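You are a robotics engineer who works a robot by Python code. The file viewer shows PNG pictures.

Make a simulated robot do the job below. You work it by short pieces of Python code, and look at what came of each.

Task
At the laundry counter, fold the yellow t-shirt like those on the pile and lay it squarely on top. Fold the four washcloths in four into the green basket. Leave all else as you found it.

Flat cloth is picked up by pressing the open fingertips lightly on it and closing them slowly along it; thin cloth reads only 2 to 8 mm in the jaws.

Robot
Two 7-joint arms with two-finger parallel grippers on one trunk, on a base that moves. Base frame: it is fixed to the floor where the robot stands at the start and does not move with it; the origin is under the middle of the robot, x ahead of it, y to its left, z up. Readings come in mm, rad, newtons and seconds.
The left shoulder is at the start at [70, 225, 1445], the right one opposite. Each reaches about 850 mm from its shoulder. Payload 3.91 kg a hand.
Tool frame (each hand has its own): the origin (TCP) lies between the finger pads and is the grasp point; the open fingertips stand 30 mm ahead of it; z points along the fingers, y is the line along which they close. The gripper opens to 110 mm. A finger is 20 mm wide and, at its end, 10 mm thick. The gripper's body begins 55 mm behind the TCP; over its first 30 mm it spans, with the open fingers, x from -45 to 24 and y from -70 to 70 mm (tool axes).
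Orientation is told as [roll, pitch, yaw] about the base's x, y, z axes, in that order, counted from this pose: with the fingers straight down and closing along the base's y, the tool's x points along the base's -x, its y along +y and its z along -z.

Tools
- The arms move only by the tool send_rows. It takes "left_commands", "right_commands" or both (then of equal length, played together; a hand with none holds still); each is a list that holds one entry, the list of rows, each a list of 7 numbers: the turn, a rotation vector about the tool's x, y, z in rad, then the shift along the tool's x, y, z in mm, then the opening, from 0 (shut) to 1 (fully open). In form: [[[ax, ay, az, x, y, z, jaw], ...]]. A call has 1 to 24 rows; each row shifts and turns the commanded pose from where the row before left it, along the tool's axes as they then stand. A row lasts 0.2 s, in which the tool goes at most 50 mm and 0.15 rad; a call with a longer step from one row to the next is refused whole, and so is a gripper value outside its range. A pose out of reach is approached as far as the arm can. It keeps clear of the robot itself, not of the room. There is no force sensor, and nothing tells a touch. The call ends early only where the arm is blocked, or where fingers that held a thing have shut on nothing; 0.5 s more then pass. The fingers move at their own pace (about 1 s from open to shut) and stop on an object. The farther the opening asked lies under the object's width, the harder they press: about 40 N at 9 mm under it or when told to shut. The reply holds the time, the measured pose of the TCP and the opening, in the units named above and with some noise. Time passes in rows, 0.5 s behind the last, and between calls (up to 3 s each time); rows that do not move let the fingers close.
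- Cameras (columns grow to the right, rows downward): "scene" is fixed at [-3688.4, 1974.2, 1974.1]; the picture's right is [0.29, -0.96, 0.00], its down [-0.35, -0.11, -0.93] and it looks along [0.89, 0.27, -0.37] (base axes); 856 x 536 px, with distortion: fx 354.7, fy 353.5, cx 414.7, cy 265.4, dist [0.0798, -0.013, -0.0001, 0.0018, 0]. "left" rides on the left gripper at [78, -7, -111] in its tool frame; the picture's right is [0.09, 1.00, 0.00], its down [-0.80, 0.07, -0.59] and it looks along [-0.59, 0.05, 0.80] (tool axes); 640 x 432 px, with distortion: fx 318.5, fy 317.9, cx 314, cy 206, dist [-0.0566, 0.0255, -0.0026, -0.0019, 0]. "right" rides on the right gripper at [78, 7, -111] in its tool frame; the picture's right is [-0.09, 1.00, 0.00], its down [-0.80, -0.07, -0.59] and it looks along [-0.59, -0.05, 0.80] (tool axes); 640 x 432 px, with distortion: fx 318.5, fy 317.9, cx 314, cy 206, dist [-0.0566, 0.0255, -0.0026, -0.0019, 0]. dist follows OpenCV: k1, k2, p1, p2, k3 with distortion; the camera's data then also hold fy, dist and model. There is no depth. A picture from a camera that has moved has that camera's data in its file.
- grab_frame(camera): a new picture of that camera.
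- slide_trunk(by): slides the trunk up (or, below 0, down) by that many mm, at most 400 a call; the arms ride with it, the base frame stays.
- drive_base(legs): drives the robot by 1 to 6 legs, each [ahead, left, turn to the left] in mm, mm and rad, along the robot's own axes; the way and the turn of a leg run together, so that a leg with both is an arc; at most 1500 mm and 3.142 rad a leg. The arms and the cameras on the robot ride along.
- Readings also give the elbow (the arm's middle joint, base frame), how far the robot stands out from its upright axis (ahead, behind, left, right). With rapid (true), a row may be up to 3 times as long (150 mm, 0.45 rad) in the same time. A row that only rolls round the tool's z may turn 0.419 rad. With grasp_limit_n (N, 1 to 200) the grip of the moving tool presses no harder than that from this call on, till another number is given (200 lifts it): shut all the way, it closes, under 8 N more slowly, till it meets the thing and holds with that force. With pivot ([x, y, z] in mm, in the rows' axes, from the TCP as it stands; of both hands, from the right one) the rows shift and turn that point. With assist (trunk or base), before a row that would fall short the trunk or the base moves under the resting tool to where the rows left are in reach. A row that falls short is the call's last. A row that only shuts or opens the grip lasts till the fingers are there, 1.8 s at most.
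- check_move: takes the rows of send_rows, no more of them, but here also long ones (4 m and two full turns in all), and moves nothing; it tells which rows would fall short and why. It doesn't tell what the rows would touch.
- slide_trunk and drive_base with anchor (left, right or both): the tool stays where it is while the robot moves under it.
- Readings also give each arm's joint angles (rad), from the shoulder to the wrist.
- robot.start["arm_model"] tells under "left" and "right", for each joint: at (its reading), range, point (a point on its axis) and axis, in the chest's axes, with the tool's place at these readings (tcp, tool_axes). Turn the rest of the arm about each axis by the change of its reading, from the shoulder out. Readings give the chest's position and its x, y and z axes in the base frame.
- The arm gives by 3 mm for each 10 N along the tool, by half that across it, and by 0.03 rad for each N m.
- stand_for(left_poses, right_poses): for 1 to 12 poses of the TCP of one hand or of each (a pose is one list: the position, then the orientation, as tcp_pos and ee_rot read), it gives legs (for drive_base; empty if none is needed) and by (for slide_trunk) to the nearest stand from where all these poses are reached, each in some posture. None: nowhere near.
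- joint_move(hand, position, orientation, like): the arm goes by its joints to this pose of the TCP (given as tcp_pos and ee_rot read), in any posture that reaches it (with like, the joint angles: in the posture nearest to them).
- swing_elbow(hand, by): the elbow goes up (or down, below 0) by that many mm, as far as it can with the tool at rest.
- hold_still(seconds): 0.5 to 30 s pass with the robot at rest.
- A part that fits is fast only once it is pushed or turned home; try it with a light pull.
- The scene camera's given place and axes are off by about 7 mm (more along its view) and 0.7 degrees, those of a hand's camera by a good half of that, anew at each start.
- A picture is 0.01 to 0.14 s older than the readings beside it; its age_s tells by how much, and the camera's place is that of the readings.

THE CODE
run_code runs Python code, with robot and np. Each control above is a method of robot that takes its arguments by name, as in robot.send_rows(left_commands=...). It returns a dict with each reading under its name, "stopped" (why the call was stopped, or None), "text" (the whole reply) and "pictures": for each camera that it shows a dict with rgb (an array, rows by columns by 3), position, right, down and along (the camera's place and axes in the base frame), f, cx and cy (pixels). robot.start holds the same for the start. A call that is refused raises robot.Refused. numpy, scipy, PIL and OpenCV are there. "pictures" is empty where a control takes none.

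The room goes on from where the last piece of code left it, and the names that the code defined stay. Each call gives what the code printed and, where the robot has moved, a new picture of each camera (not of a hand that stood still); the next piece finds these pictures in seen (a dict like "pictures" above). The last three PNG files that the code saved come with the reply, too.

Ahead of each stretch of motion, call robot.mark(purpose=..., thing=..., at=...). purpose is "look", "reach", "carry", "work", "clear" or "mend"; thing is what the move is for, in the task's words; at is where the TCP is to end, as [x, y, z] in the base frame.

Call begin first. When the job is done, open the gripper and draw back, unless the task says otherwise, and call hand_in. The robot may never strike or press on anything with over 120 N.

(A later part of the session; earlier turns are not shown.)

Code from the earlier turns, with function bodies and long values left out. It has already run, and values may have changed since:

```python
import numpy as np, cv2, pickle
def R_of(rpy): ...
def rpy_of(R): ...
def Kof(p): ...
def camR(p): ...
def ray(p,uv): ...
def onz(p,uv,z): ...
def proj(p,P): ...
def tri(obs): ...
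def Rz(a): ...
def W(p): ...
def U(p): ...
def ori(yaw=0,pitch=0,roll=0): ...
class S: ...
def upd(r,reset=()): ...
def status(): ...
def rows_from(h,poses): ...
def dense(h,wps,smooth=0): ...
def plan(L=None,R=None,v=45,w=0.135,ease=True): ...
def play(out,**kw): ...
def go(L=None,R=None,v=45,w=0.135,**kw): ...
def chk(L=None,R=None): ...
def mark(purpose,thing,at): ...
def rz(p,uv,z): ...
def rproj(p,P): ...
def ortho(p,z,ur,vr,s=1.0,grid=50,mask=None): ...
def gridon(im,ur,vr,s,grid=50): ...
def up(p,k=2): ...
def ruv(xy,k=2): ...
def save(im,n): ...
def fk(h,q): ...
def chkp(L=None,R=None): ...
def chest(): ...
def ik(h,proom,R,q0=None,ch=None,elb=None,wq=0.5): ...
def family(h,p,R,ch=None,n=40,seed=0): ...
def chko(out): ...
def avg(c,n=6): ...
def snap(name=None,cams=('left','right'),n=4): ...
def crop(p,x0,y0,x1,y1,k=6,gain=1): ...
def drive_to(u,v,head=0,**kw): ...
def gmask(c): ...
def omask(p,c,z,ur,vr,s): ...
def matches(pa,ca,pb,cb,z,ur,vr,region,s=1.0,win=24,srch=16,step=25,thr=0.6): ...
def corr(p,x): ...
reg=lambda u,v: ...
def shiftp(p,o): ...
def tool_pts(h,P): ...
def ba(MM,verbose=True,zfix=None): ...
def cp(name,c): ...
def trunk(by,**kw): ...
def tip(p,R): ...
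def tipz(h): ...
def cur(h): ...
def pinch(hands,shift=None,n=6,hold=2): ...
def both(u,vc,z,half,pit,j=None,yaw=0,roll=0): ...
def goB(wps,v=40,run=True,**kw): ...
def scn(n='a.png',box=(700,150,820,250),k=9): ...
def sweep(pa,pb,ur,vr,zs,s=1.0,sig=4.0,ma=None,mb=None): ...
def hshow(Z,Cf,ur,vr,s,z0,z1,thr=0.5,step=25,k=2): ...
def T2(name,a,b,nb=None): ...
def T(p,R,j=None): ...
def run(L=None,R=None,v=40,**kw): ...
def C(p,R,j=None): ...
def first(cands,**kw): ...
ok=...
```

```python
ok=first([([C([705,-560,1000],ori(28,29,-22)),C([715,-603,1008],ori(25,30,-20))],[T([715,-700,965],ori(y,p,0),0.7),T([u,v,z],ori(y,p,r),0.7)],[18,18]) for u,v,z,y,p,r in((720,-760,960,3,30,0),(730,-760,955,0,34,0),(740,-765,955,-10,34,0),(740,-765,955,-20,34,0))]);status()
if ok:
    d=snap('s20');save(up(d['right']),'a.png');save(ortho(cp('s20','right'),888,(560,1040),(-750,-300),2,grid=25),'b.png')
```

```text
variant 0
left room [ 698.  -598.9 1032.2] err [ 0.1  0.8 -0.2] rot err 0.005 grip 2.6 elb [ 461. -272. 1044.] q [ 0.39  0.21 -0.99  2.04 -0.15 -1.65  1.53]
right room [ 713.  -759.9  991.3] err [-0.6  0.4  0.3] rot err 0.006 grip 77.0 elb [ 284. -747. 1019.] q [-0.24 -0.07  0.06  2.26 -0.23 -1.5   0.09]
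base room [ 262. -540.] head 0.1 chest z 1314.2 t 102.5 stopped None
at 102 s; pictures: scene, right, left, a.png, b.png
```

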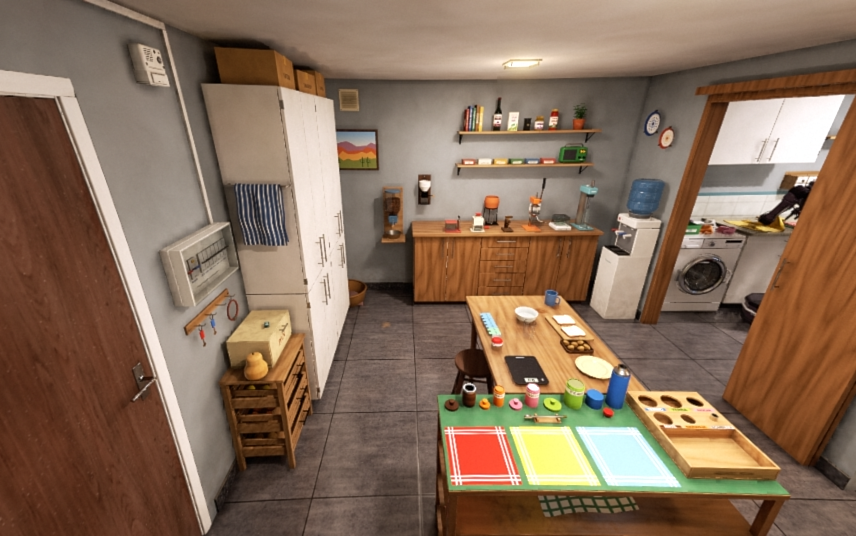

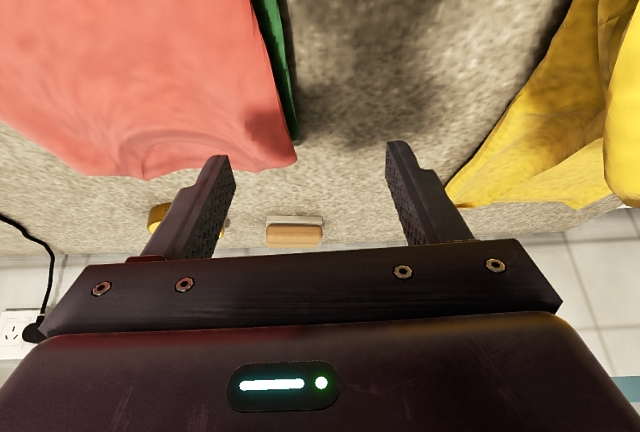

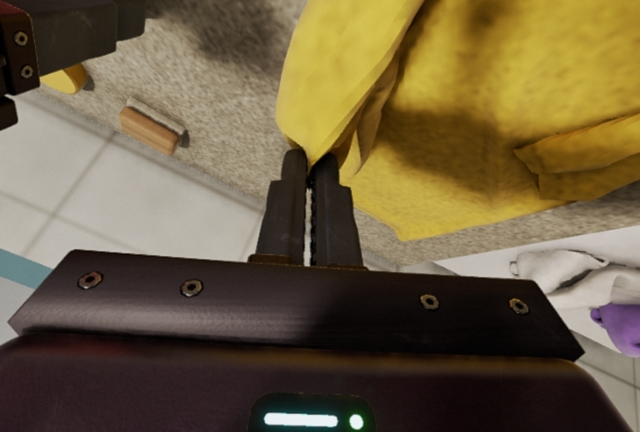

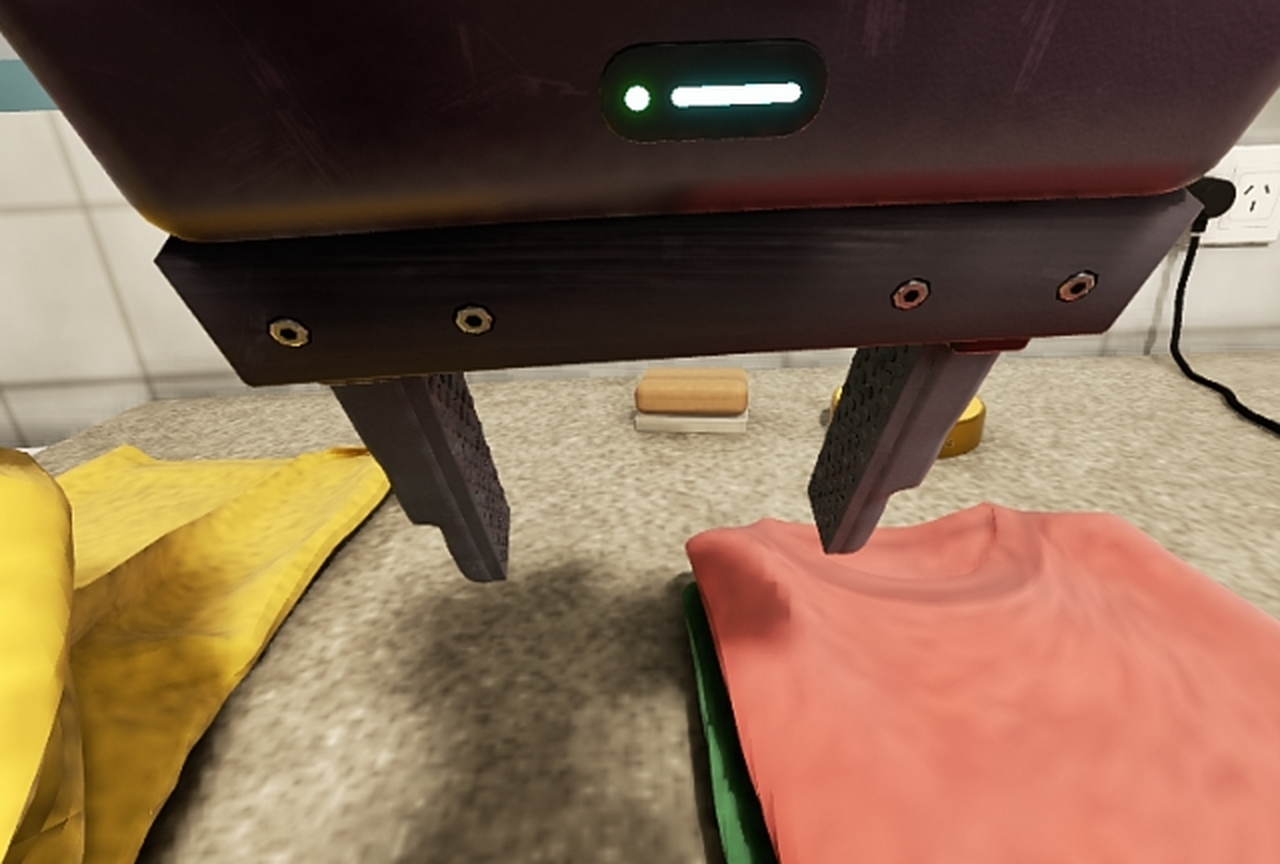

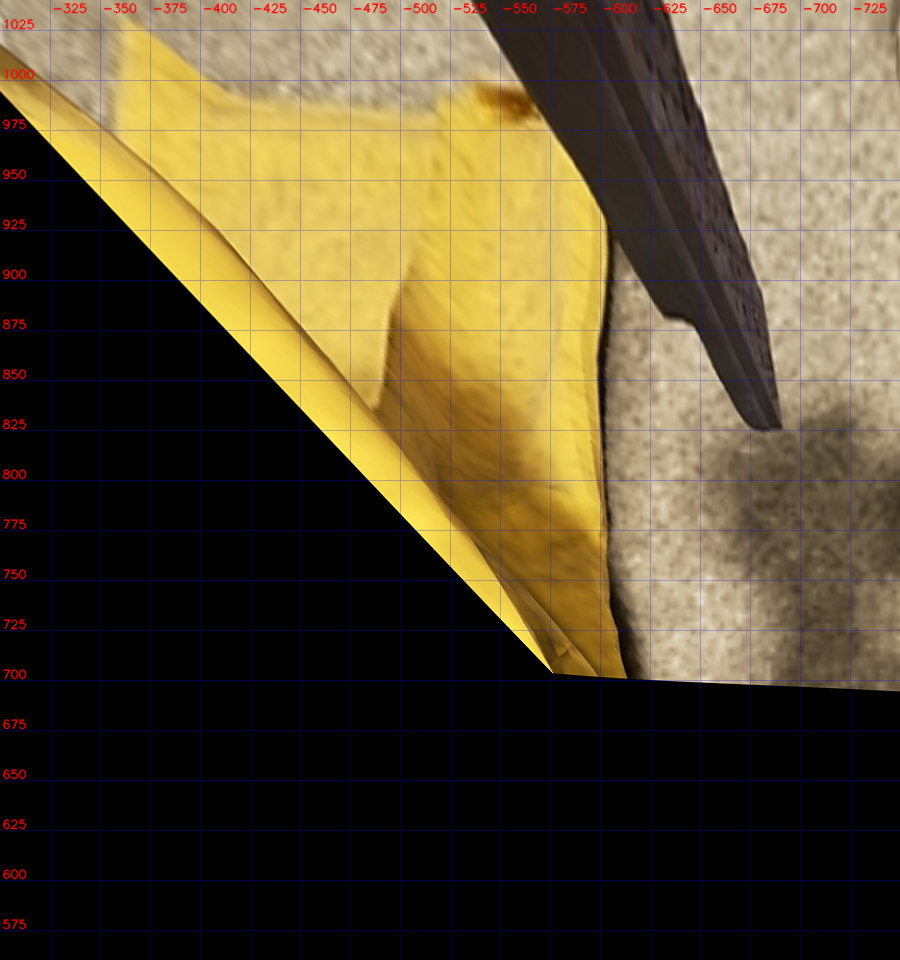

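```python
Lw=[C([705,-550,978],ori(30,26,-22)),C([695,-510,935],ori(36,20,-24)),C([690,-492,902],ori(40,18,-24))]
Rw=[T([715,-735,962],ori(4,29,0)),T([705,-705,968],ori(6,27,0)),T([695,-680,970],ori(8,26,0))]
mark('work','yellow t-shirt right sleeve',Lw[-1][0])
ok=first([(Lw,Rw,[20,20,14]),(Lw,None,[20,20,14])]);status()
if ok:
    d=snap('s21');save(up(d['left']),'a.png');save(np.hstack([ortho(cp('s21',c),888,(560,1040),(-680,-340),2,grid=25) for c in('left','right')]),'b.png')
```

```text
variant 0
left room [ 675.8 -487.4  927.8] err [ 0.2  0.7 -0.3] rot err 0.003 grip 2.5 elb [ 333. -211. 1033.] q [-0.07  0.4  -0.68  2.12 -0.04 -1.35  1.46]
right room [ 690.6 -679.3 1001.4] err [-0.3  1.2  0.1] rot err 0.004 grip 77.0 elb [ 296. -787. 1017.] q [-0.2   0.08 -0.22  2.29 -0.21 -1.62  0.31]
base room [ 262. -540.] head 0.1 chest z 1314.2 t 105.4 stopped None
at 105 s; pictures: scene, right, left, a.png, b.png
```

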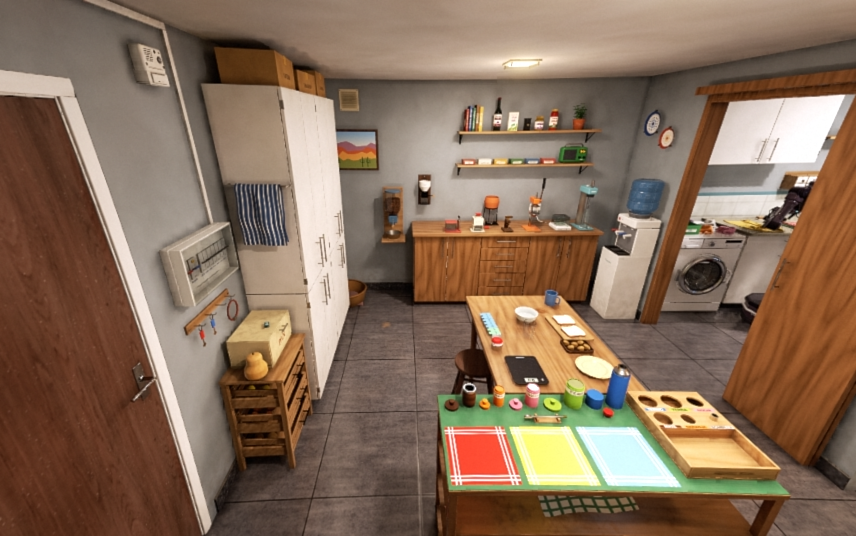

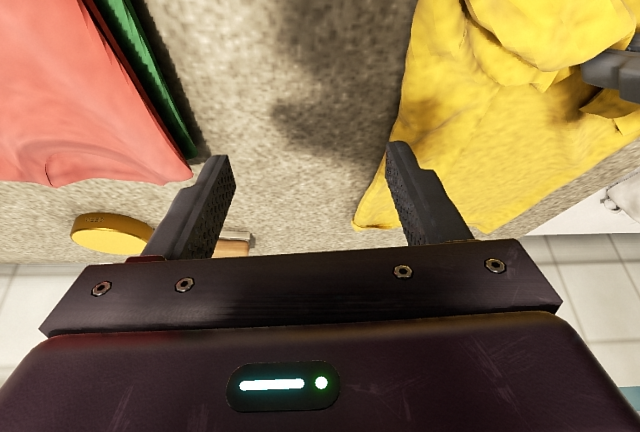

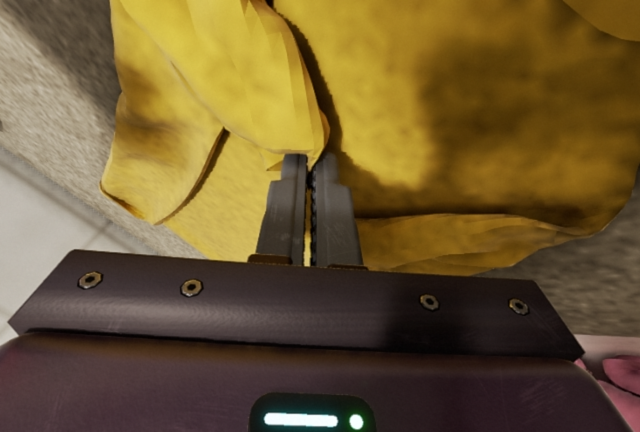

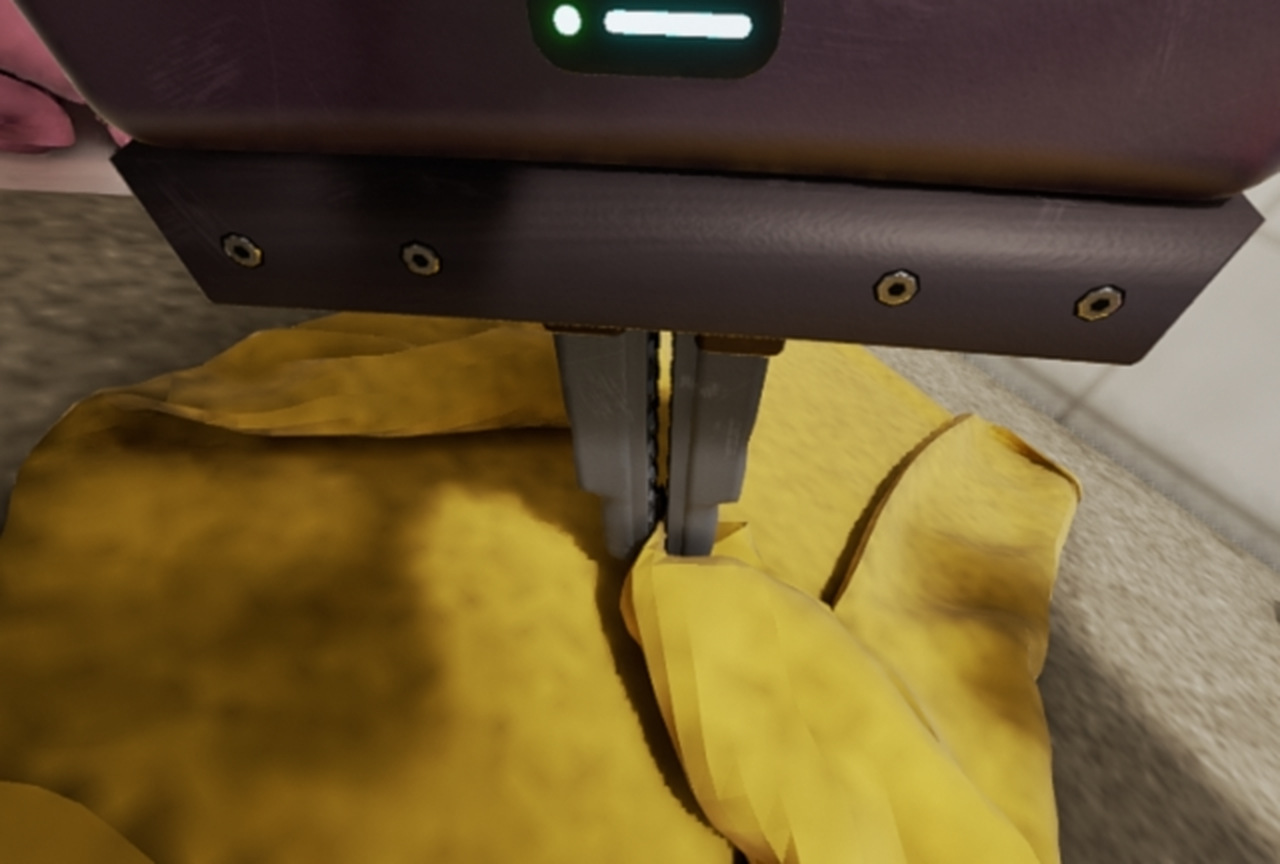

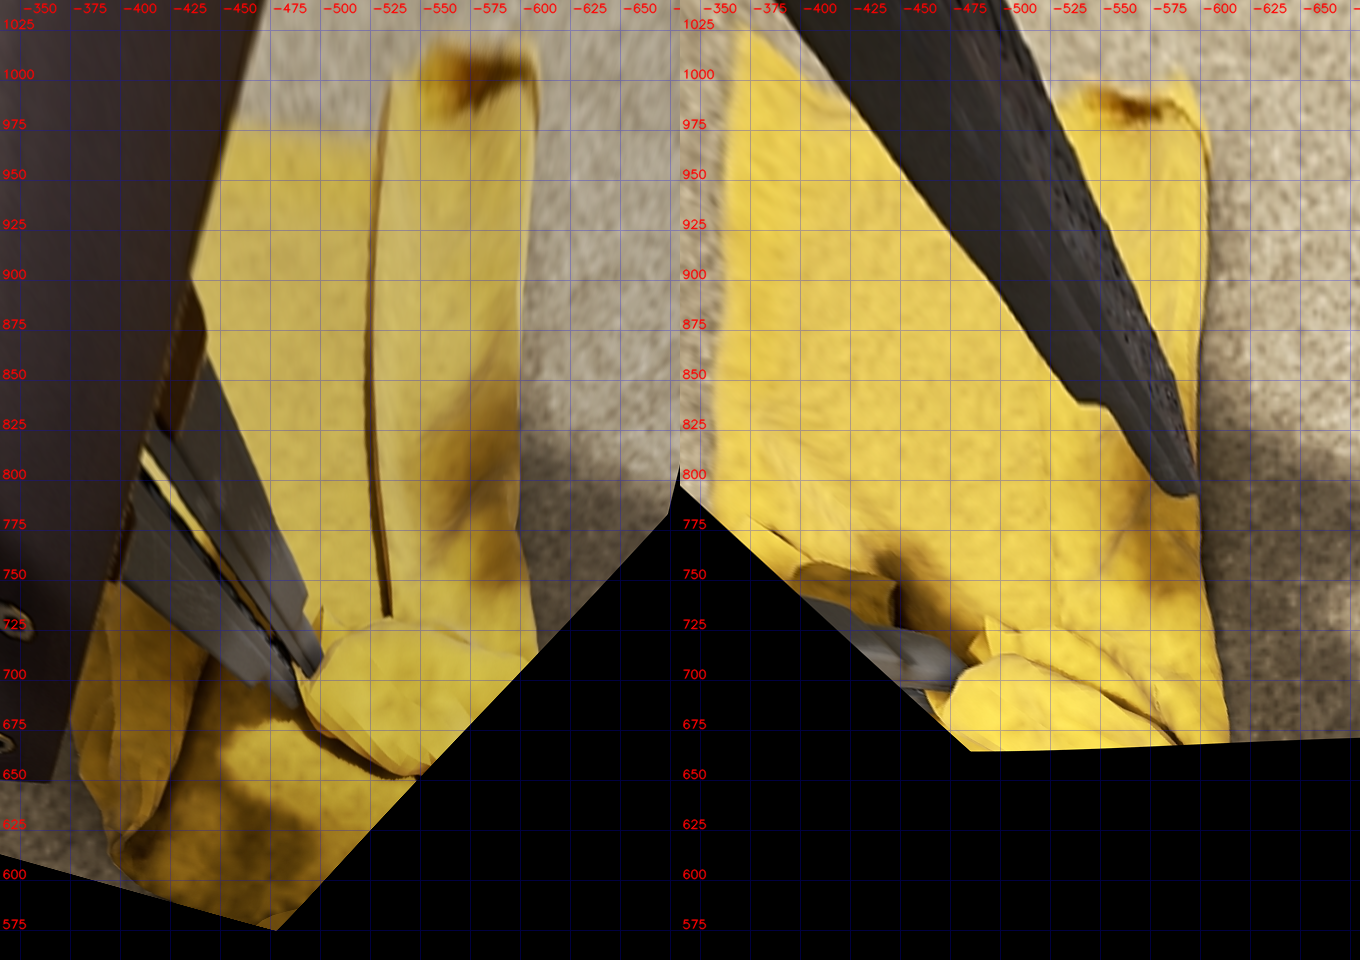

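```python
Rr=ori(40,18,-24)
Lw=[C([697,-483,899],Rr),C([692,-472,899],Rr,0.3),C([696,-466,903],Rr,0.33),C([700,-450,950],ori(30,20,-16),0.4),T([800,-390,985],ori(8,24,-3),0.4),T([960,-375,950],ori(0,28,0),0.37)]
Rw=[(None,None,None)]*4+[T([680,-620,975],ori(2,24,0),0.6),T([660,-530,985],ori(3,15,0),0.5)]
mark('clear','yellow t-shirt right sleeve',Lw[-1][0])
ok=first([(Lw,Rw,[8,4,6,25,45,45])]);status()
if ok:
    d=snap('s22');save(up(d['right']),'a.png');save(np.hstack([ortho(cp('s22',c),886,(560,1040),(-660,-320),2,grid=25) for c in('left','right')]),'b.png')
```

```text
variant 0
left room [ 955.  -373.9  980.2] err [ 0.3  1.1 -1. ] rot err 0.006 grip 41.1 elb [ 523. -296. 1080.] q [ 0.61  0.08 -0.17  1.25 -0.43 -1.34  0.59]
right room [ 662.8 -529.6 1014.6] err [ 0.9  0.3 -2. ] rot err 0.01 grip 54.9 elb [ 396. -759. 1020.] q [ 0.16  0.02 -0.73  2.06 -0.14 -1.96  0.81]
base room [ 262. -540.] head 0.1 chest z 1314.2 t 110.2 stopped None
at 110 s; pictures: scene, right, left, a.png, b.png
```

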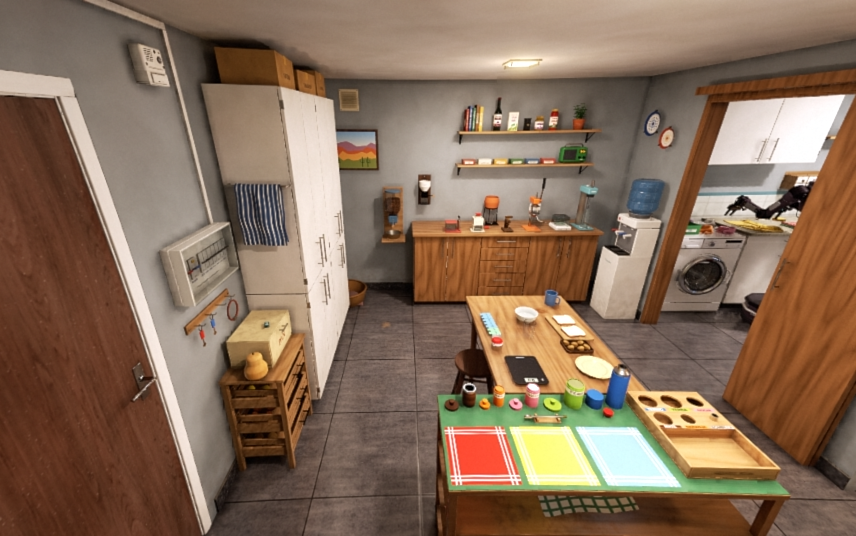

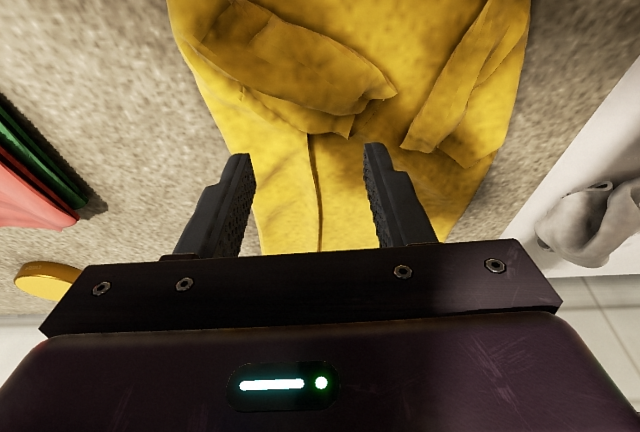

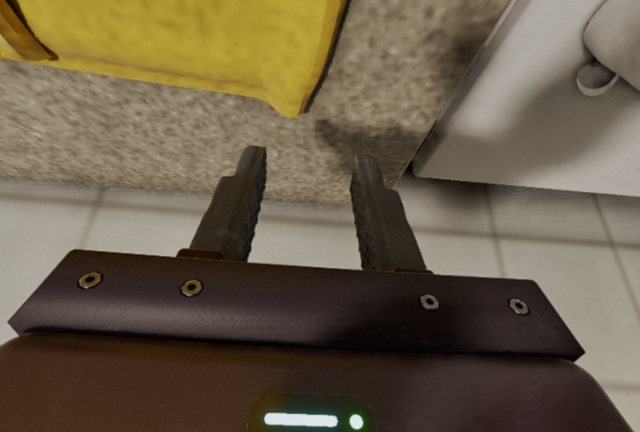

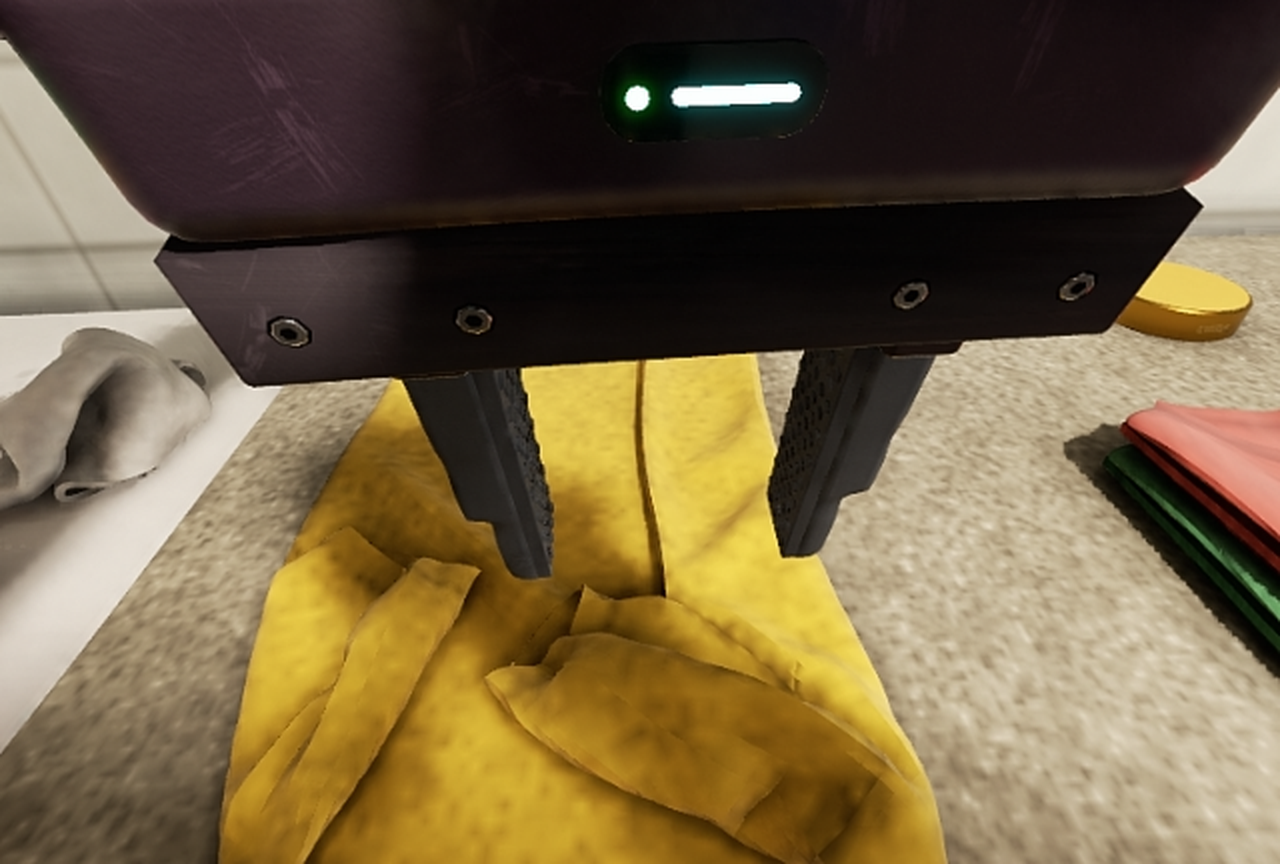

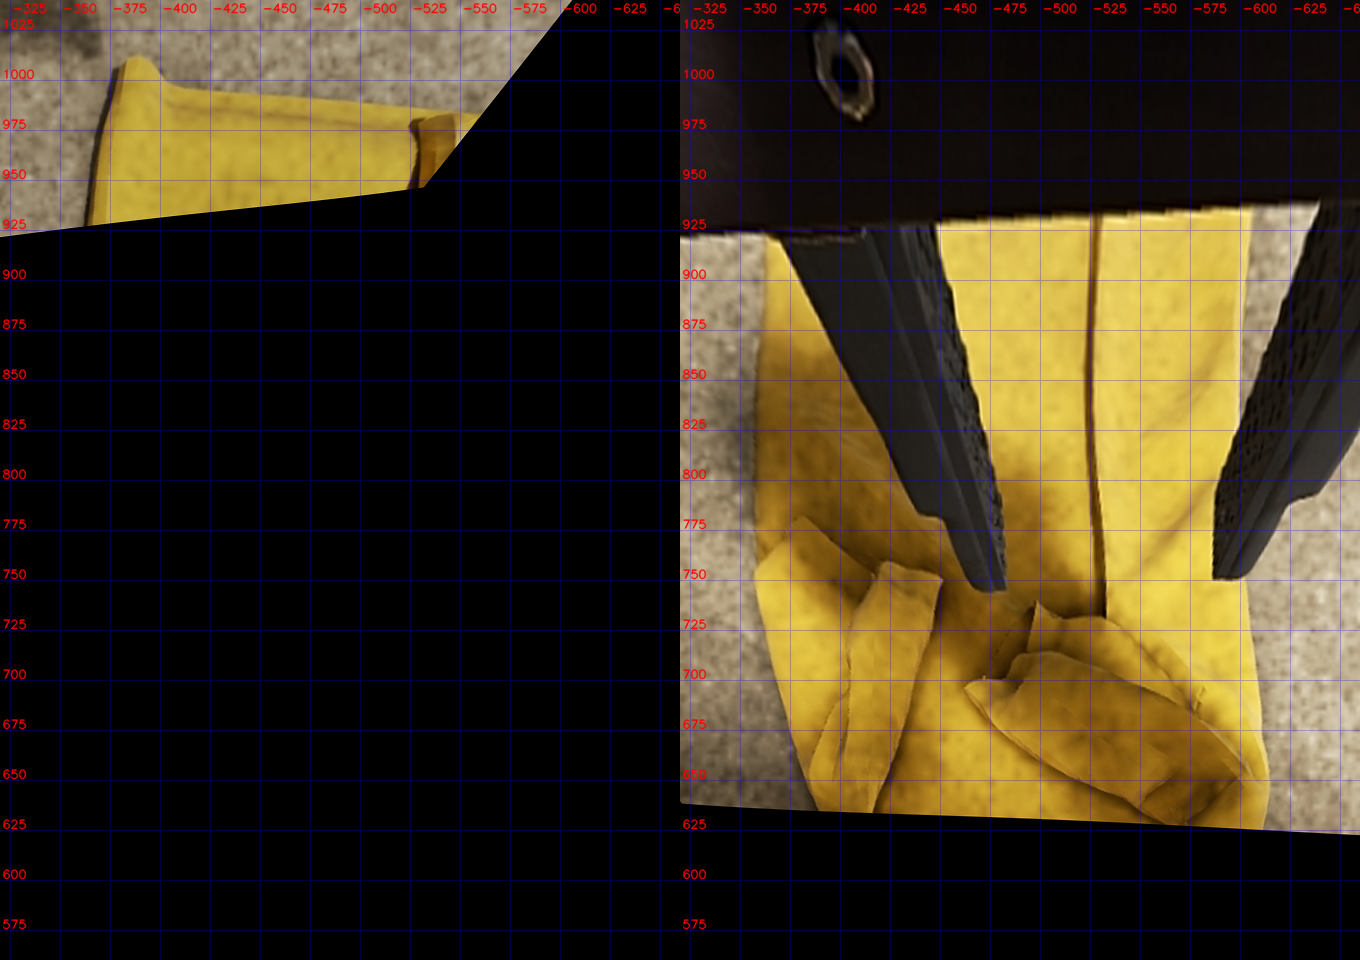

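```python
Rh=ori(0,30)
def cand(y,p,r):
    Rs=ori(y,p,r)
    return ([T([985,-384,905],Rh,0.27),T([986,-385,890],Rh,0.27)],[C([728,-450,930],Rs,0.3),C([741,-439,905],Rs,0.3)],[30,15])
for a in((-12,22,9),(-12,28,9),(-20,25,6),(-12,30,4)):
    L,R,v=cand(*a);print(a,chko(plan(L,R,v=v))[:150])
```

```text
(-12, 22, 9) every row is in reach
(-12, 28, 9) every row is in reach
(-20, 25, 6) every row is in reach
(-12, 30, 4) every row is in reach
at 110 s; pictures: scene
```

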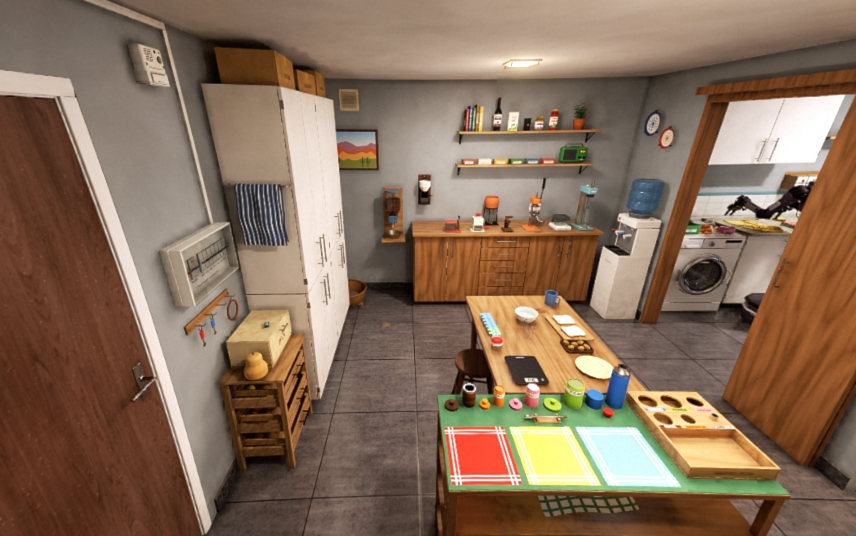

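```python
Rs=ori(-13,22,7)
mark('reach','yellow t-shirt left sleeve and hem corner',[730,-440,917])
run([T([985,-383,908],Rh,0.28),T([986,-384,892],Rh),T([986,-384,879],Rh)],[C([728,-448,930],Rs,0.31),C([738,-437,903],Rs),C([739,-437,889],Rs)],v=[30,15,7]);status()
d=snap('s23',n=1);save(np.hstack([crop(d[c],400,380,900,800,3) for c in('left','right')]),'a.png')
```

```text
left room [ 979.8 -382.3  912.9] err [0.1 1.7 2.9] rot err 0.011 grip 31.0 elb [ 535. -293. 1090.] q [ 0.66  0.1  -0.32  0.99 -0.29 -1.07  0.57]
right room [ 727.9 -437.5  915.5] err [ 0.6  0.5 -1.1] rot err 0.005 grip 33.8 elb [ 459. -745. 1042.] q [ 0.39 -0.01 -1.    1.54  0.   -1.52  1.2 ]
base room [ 262. -540.] head 0.1 chest z 1314.4 t 112.5 stopped None
at 112 s; pictures: scene, right, left, a.png
```

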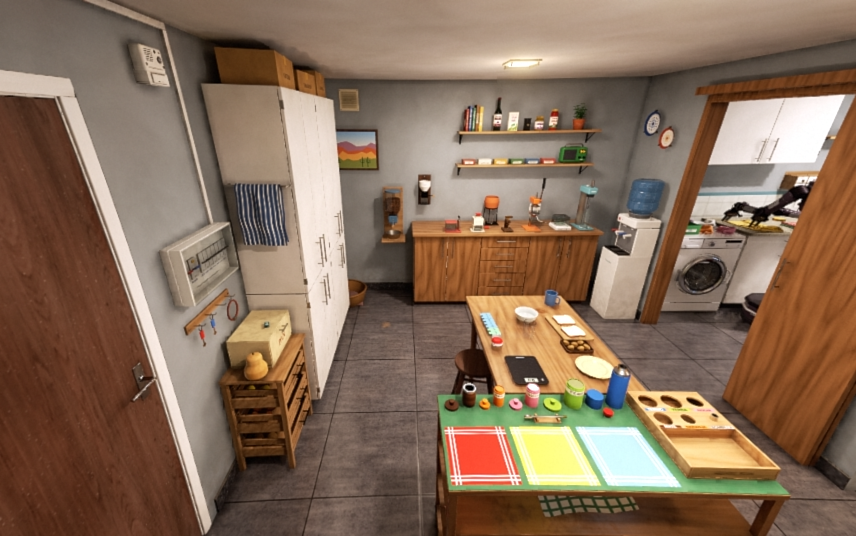

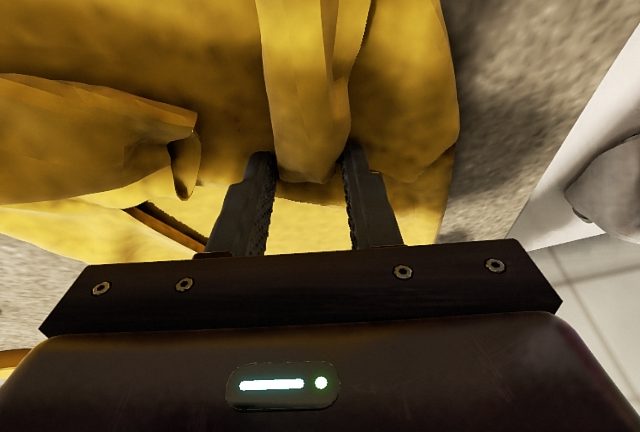

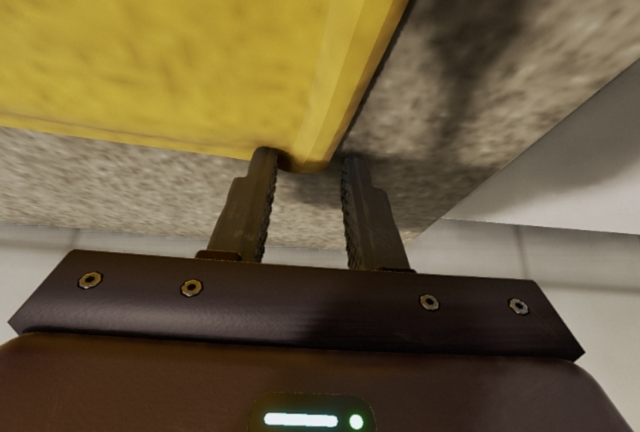

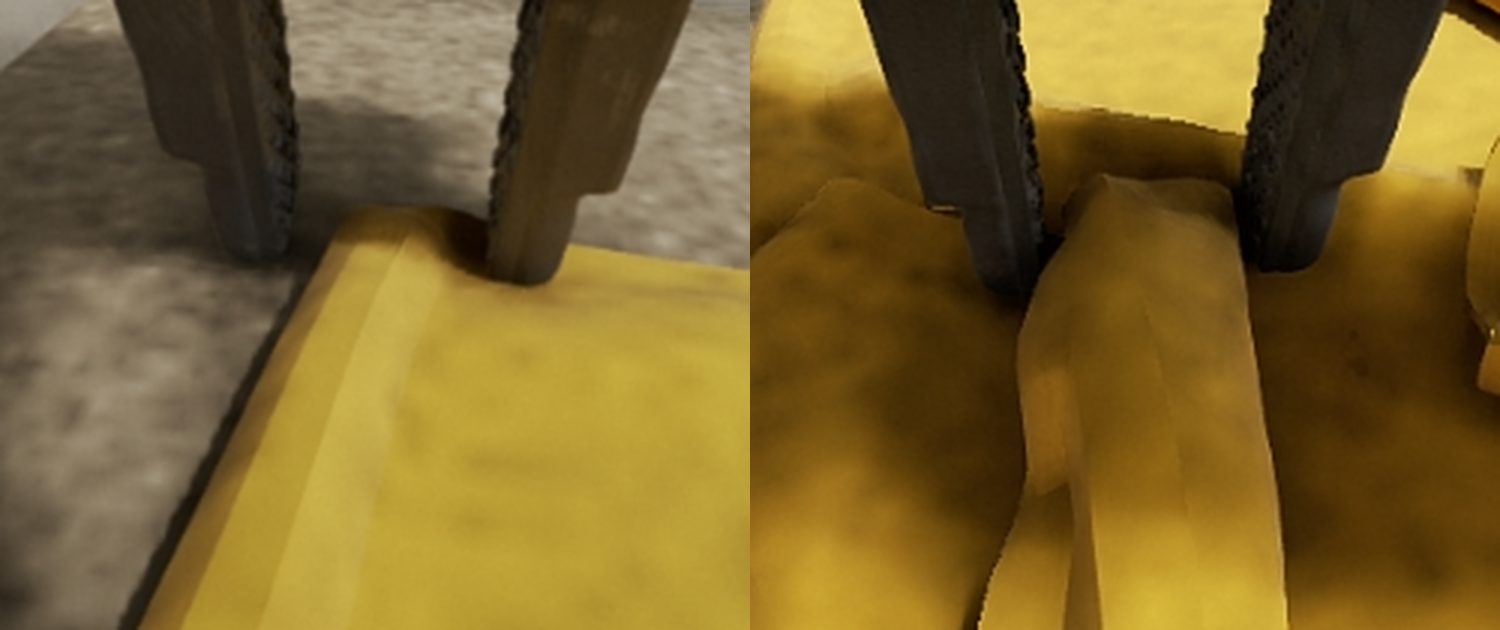

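```python
pinch(('left','right'),{'left':[0,-11,0],'right':[0,0,1]},n=4);status()
if min(S.last['left_grip_width'],S.last['right_grip_width'])>1.2:
    Lw=[T([986,-396,890],Rh),T([987,-404,908],ori(0,30,3)),T([987,-425,915],ori(0,30,8)),T([987,-442,906],ori(0,30,13))]
    Rw=[C([738,-440,905],Rs),C([731,-462,935],ori(-20,21,14)),C([722,-492,945],ori(-28,20,19)),C([716,-512,930],ori(-34,19,22))]
    mark('work','yellow t-shirt left side',Rw[-1][0])
    if run(Lw,Rw,v=[10,16,16,14]):
        status();d=snap('s24');save(up(d['right']),'a.png');save(np.hstack([ortho(cp('s24',c),888,(560,1040),(-660,-320),2,grid=25) for c in('left','right')]),'b.png')
```

```text
left room [ 980.1 -392.8  912.9] err [0.5 2.2 2.9] rot err 0.012 grip 2.6 elb [ 536. -297. 1090.] q [ 0.66  0.09 -0.35  0.99 -0.27 -1.07  0.58]
right room [ 727.6 -437.9  916.5] err [ 0.3  0.1 -1.1] rot err 0.004 grip 3.2 elb [ 459. -747. 1041.] q [ 0.39 -0.01 -1.    1.55  0.   -1.52  1.2 ]
base room [ 262. -540.] head 0.1 chest z 1314.2 t 114.7 stopped None
left room [ 979.9 -447.9  935.8] err [-1.2  0.8 -0.5] rot err 0.005 grip 2.6 elb [ 564. -324. 1119.] q [ 0.81  0.02 -0.69  0.89 -0.03 -1.24  0.68]
right room [ 702.7 -515.9  955.2] err [ 0.5  0.4 -1.1] rot err 0.002 grip 3.2 elb [ 401. -818. 1026.] q [ 0.18  0.22 -0.88  1.96  0.14 -1.49  1.32]
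base room [ 262. -540.] head 0.1 chest z 1314.2 t 118.0 stopped None
at 118 s; pictures: scene, right, left, a.png, b.png
```

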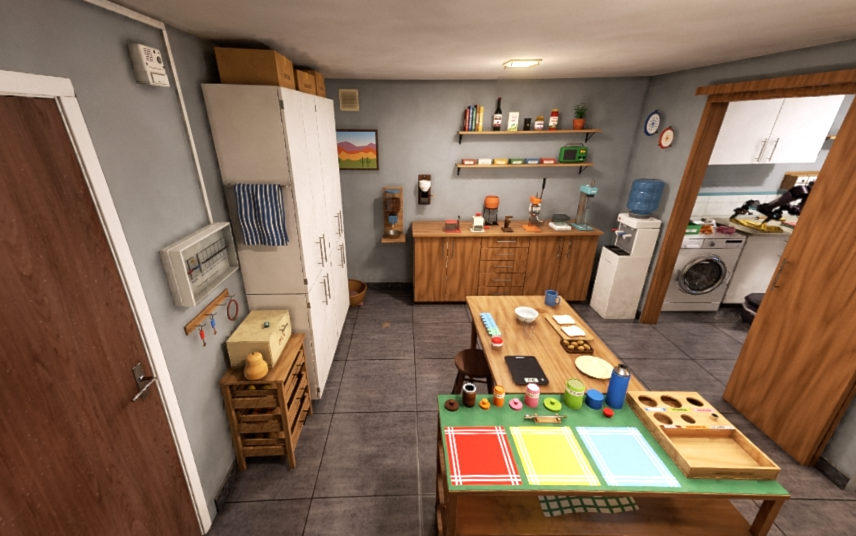

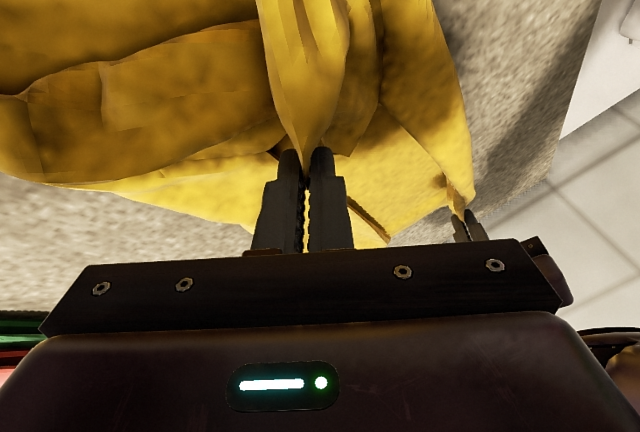

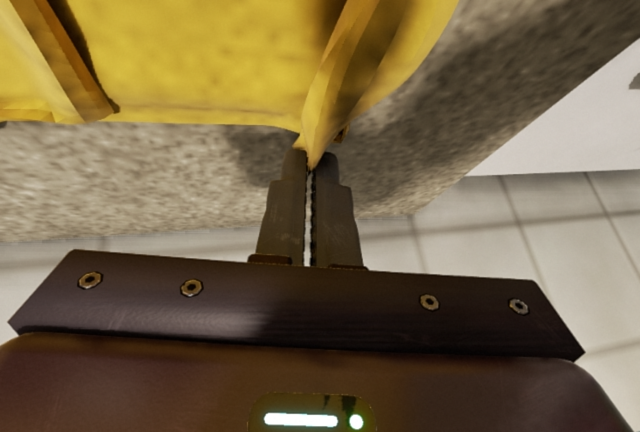

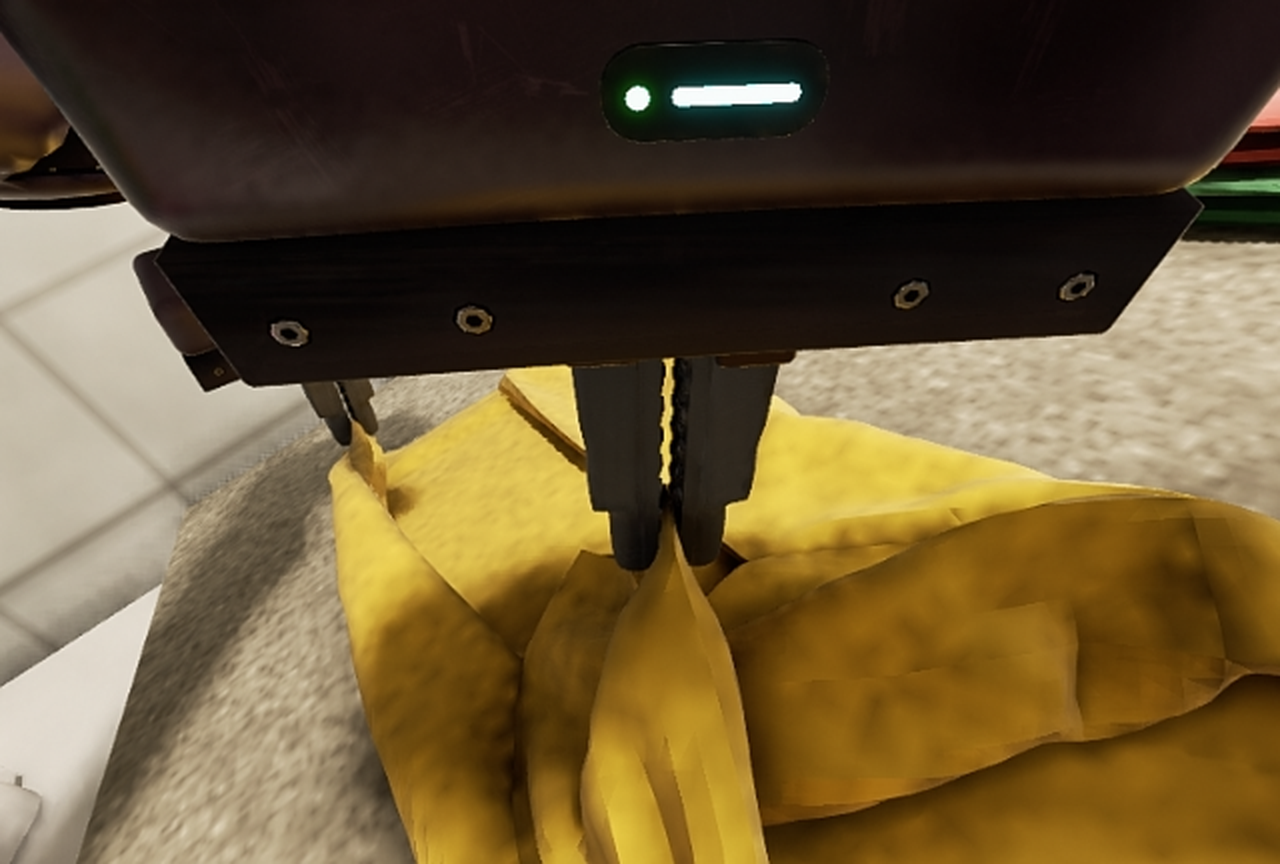

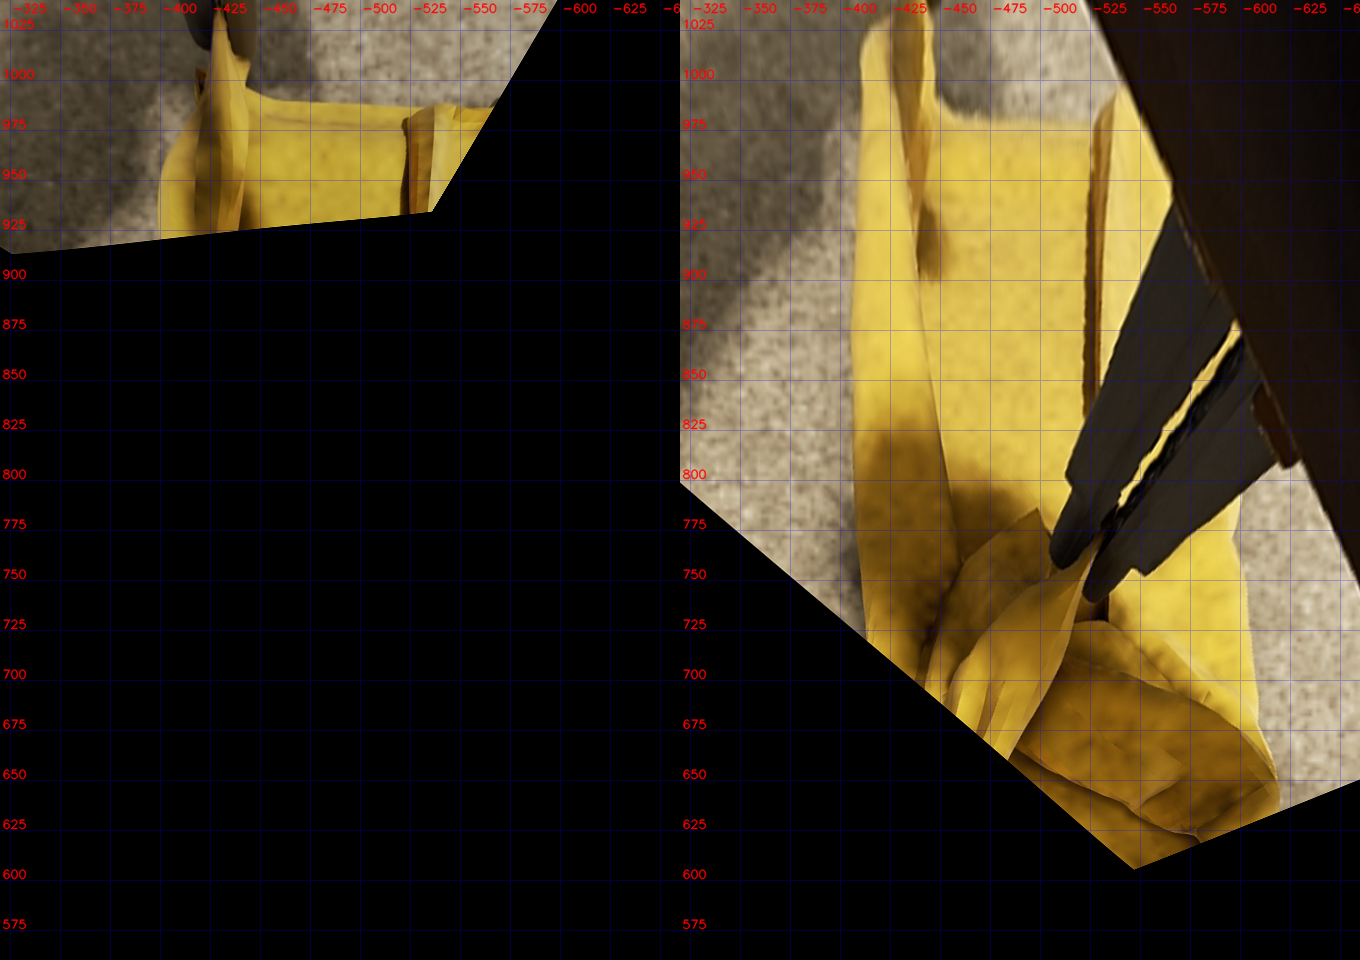

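```python
Lw=[T([987,-458,903],ori(0,30,12)),T([987,-468,892],ori(0,30,10))]
Rw=[C([711,-532,922],ori(-38,19,23)),C([708,-545,908],ori(-42,18,24))]
mark('work','yellow t-shirt left side',Rw[-1][0])
if run(Lw,Rw,v=[12,10]):
    status();d=snap('s25');save(up(d['right']),'a.png');save(np.hstack([ortho(cp('s25',c),888,(560,1040),(-660,-320),2,grid=25) for c in('left','right')]),'b.png')
```

```text
left room [ 979.8 -471.9  923. ] err [-1.   1.3  0.4] rot err 0.006 grip 2.6 elb [ 564. -338. 1119.] q [ 0.81 -0.03 -0.68  0.83 -0.03 -1.18  0.68]
right room [ 693.9 -548.3  932.8] err [ 0.4  0.1 -1.3] rot err 0.004 grip 3.2 elb [ 387. -851. 1031.] q [ 0.13  0.34 -0.91  2.    0.23 -1.41  1.42]
base room [ 262. -540.] head 0.1 chest z 1314.2 t 119.4 stopped None
at 119 s; pictures: scene, right, left, a.png, b.png
```

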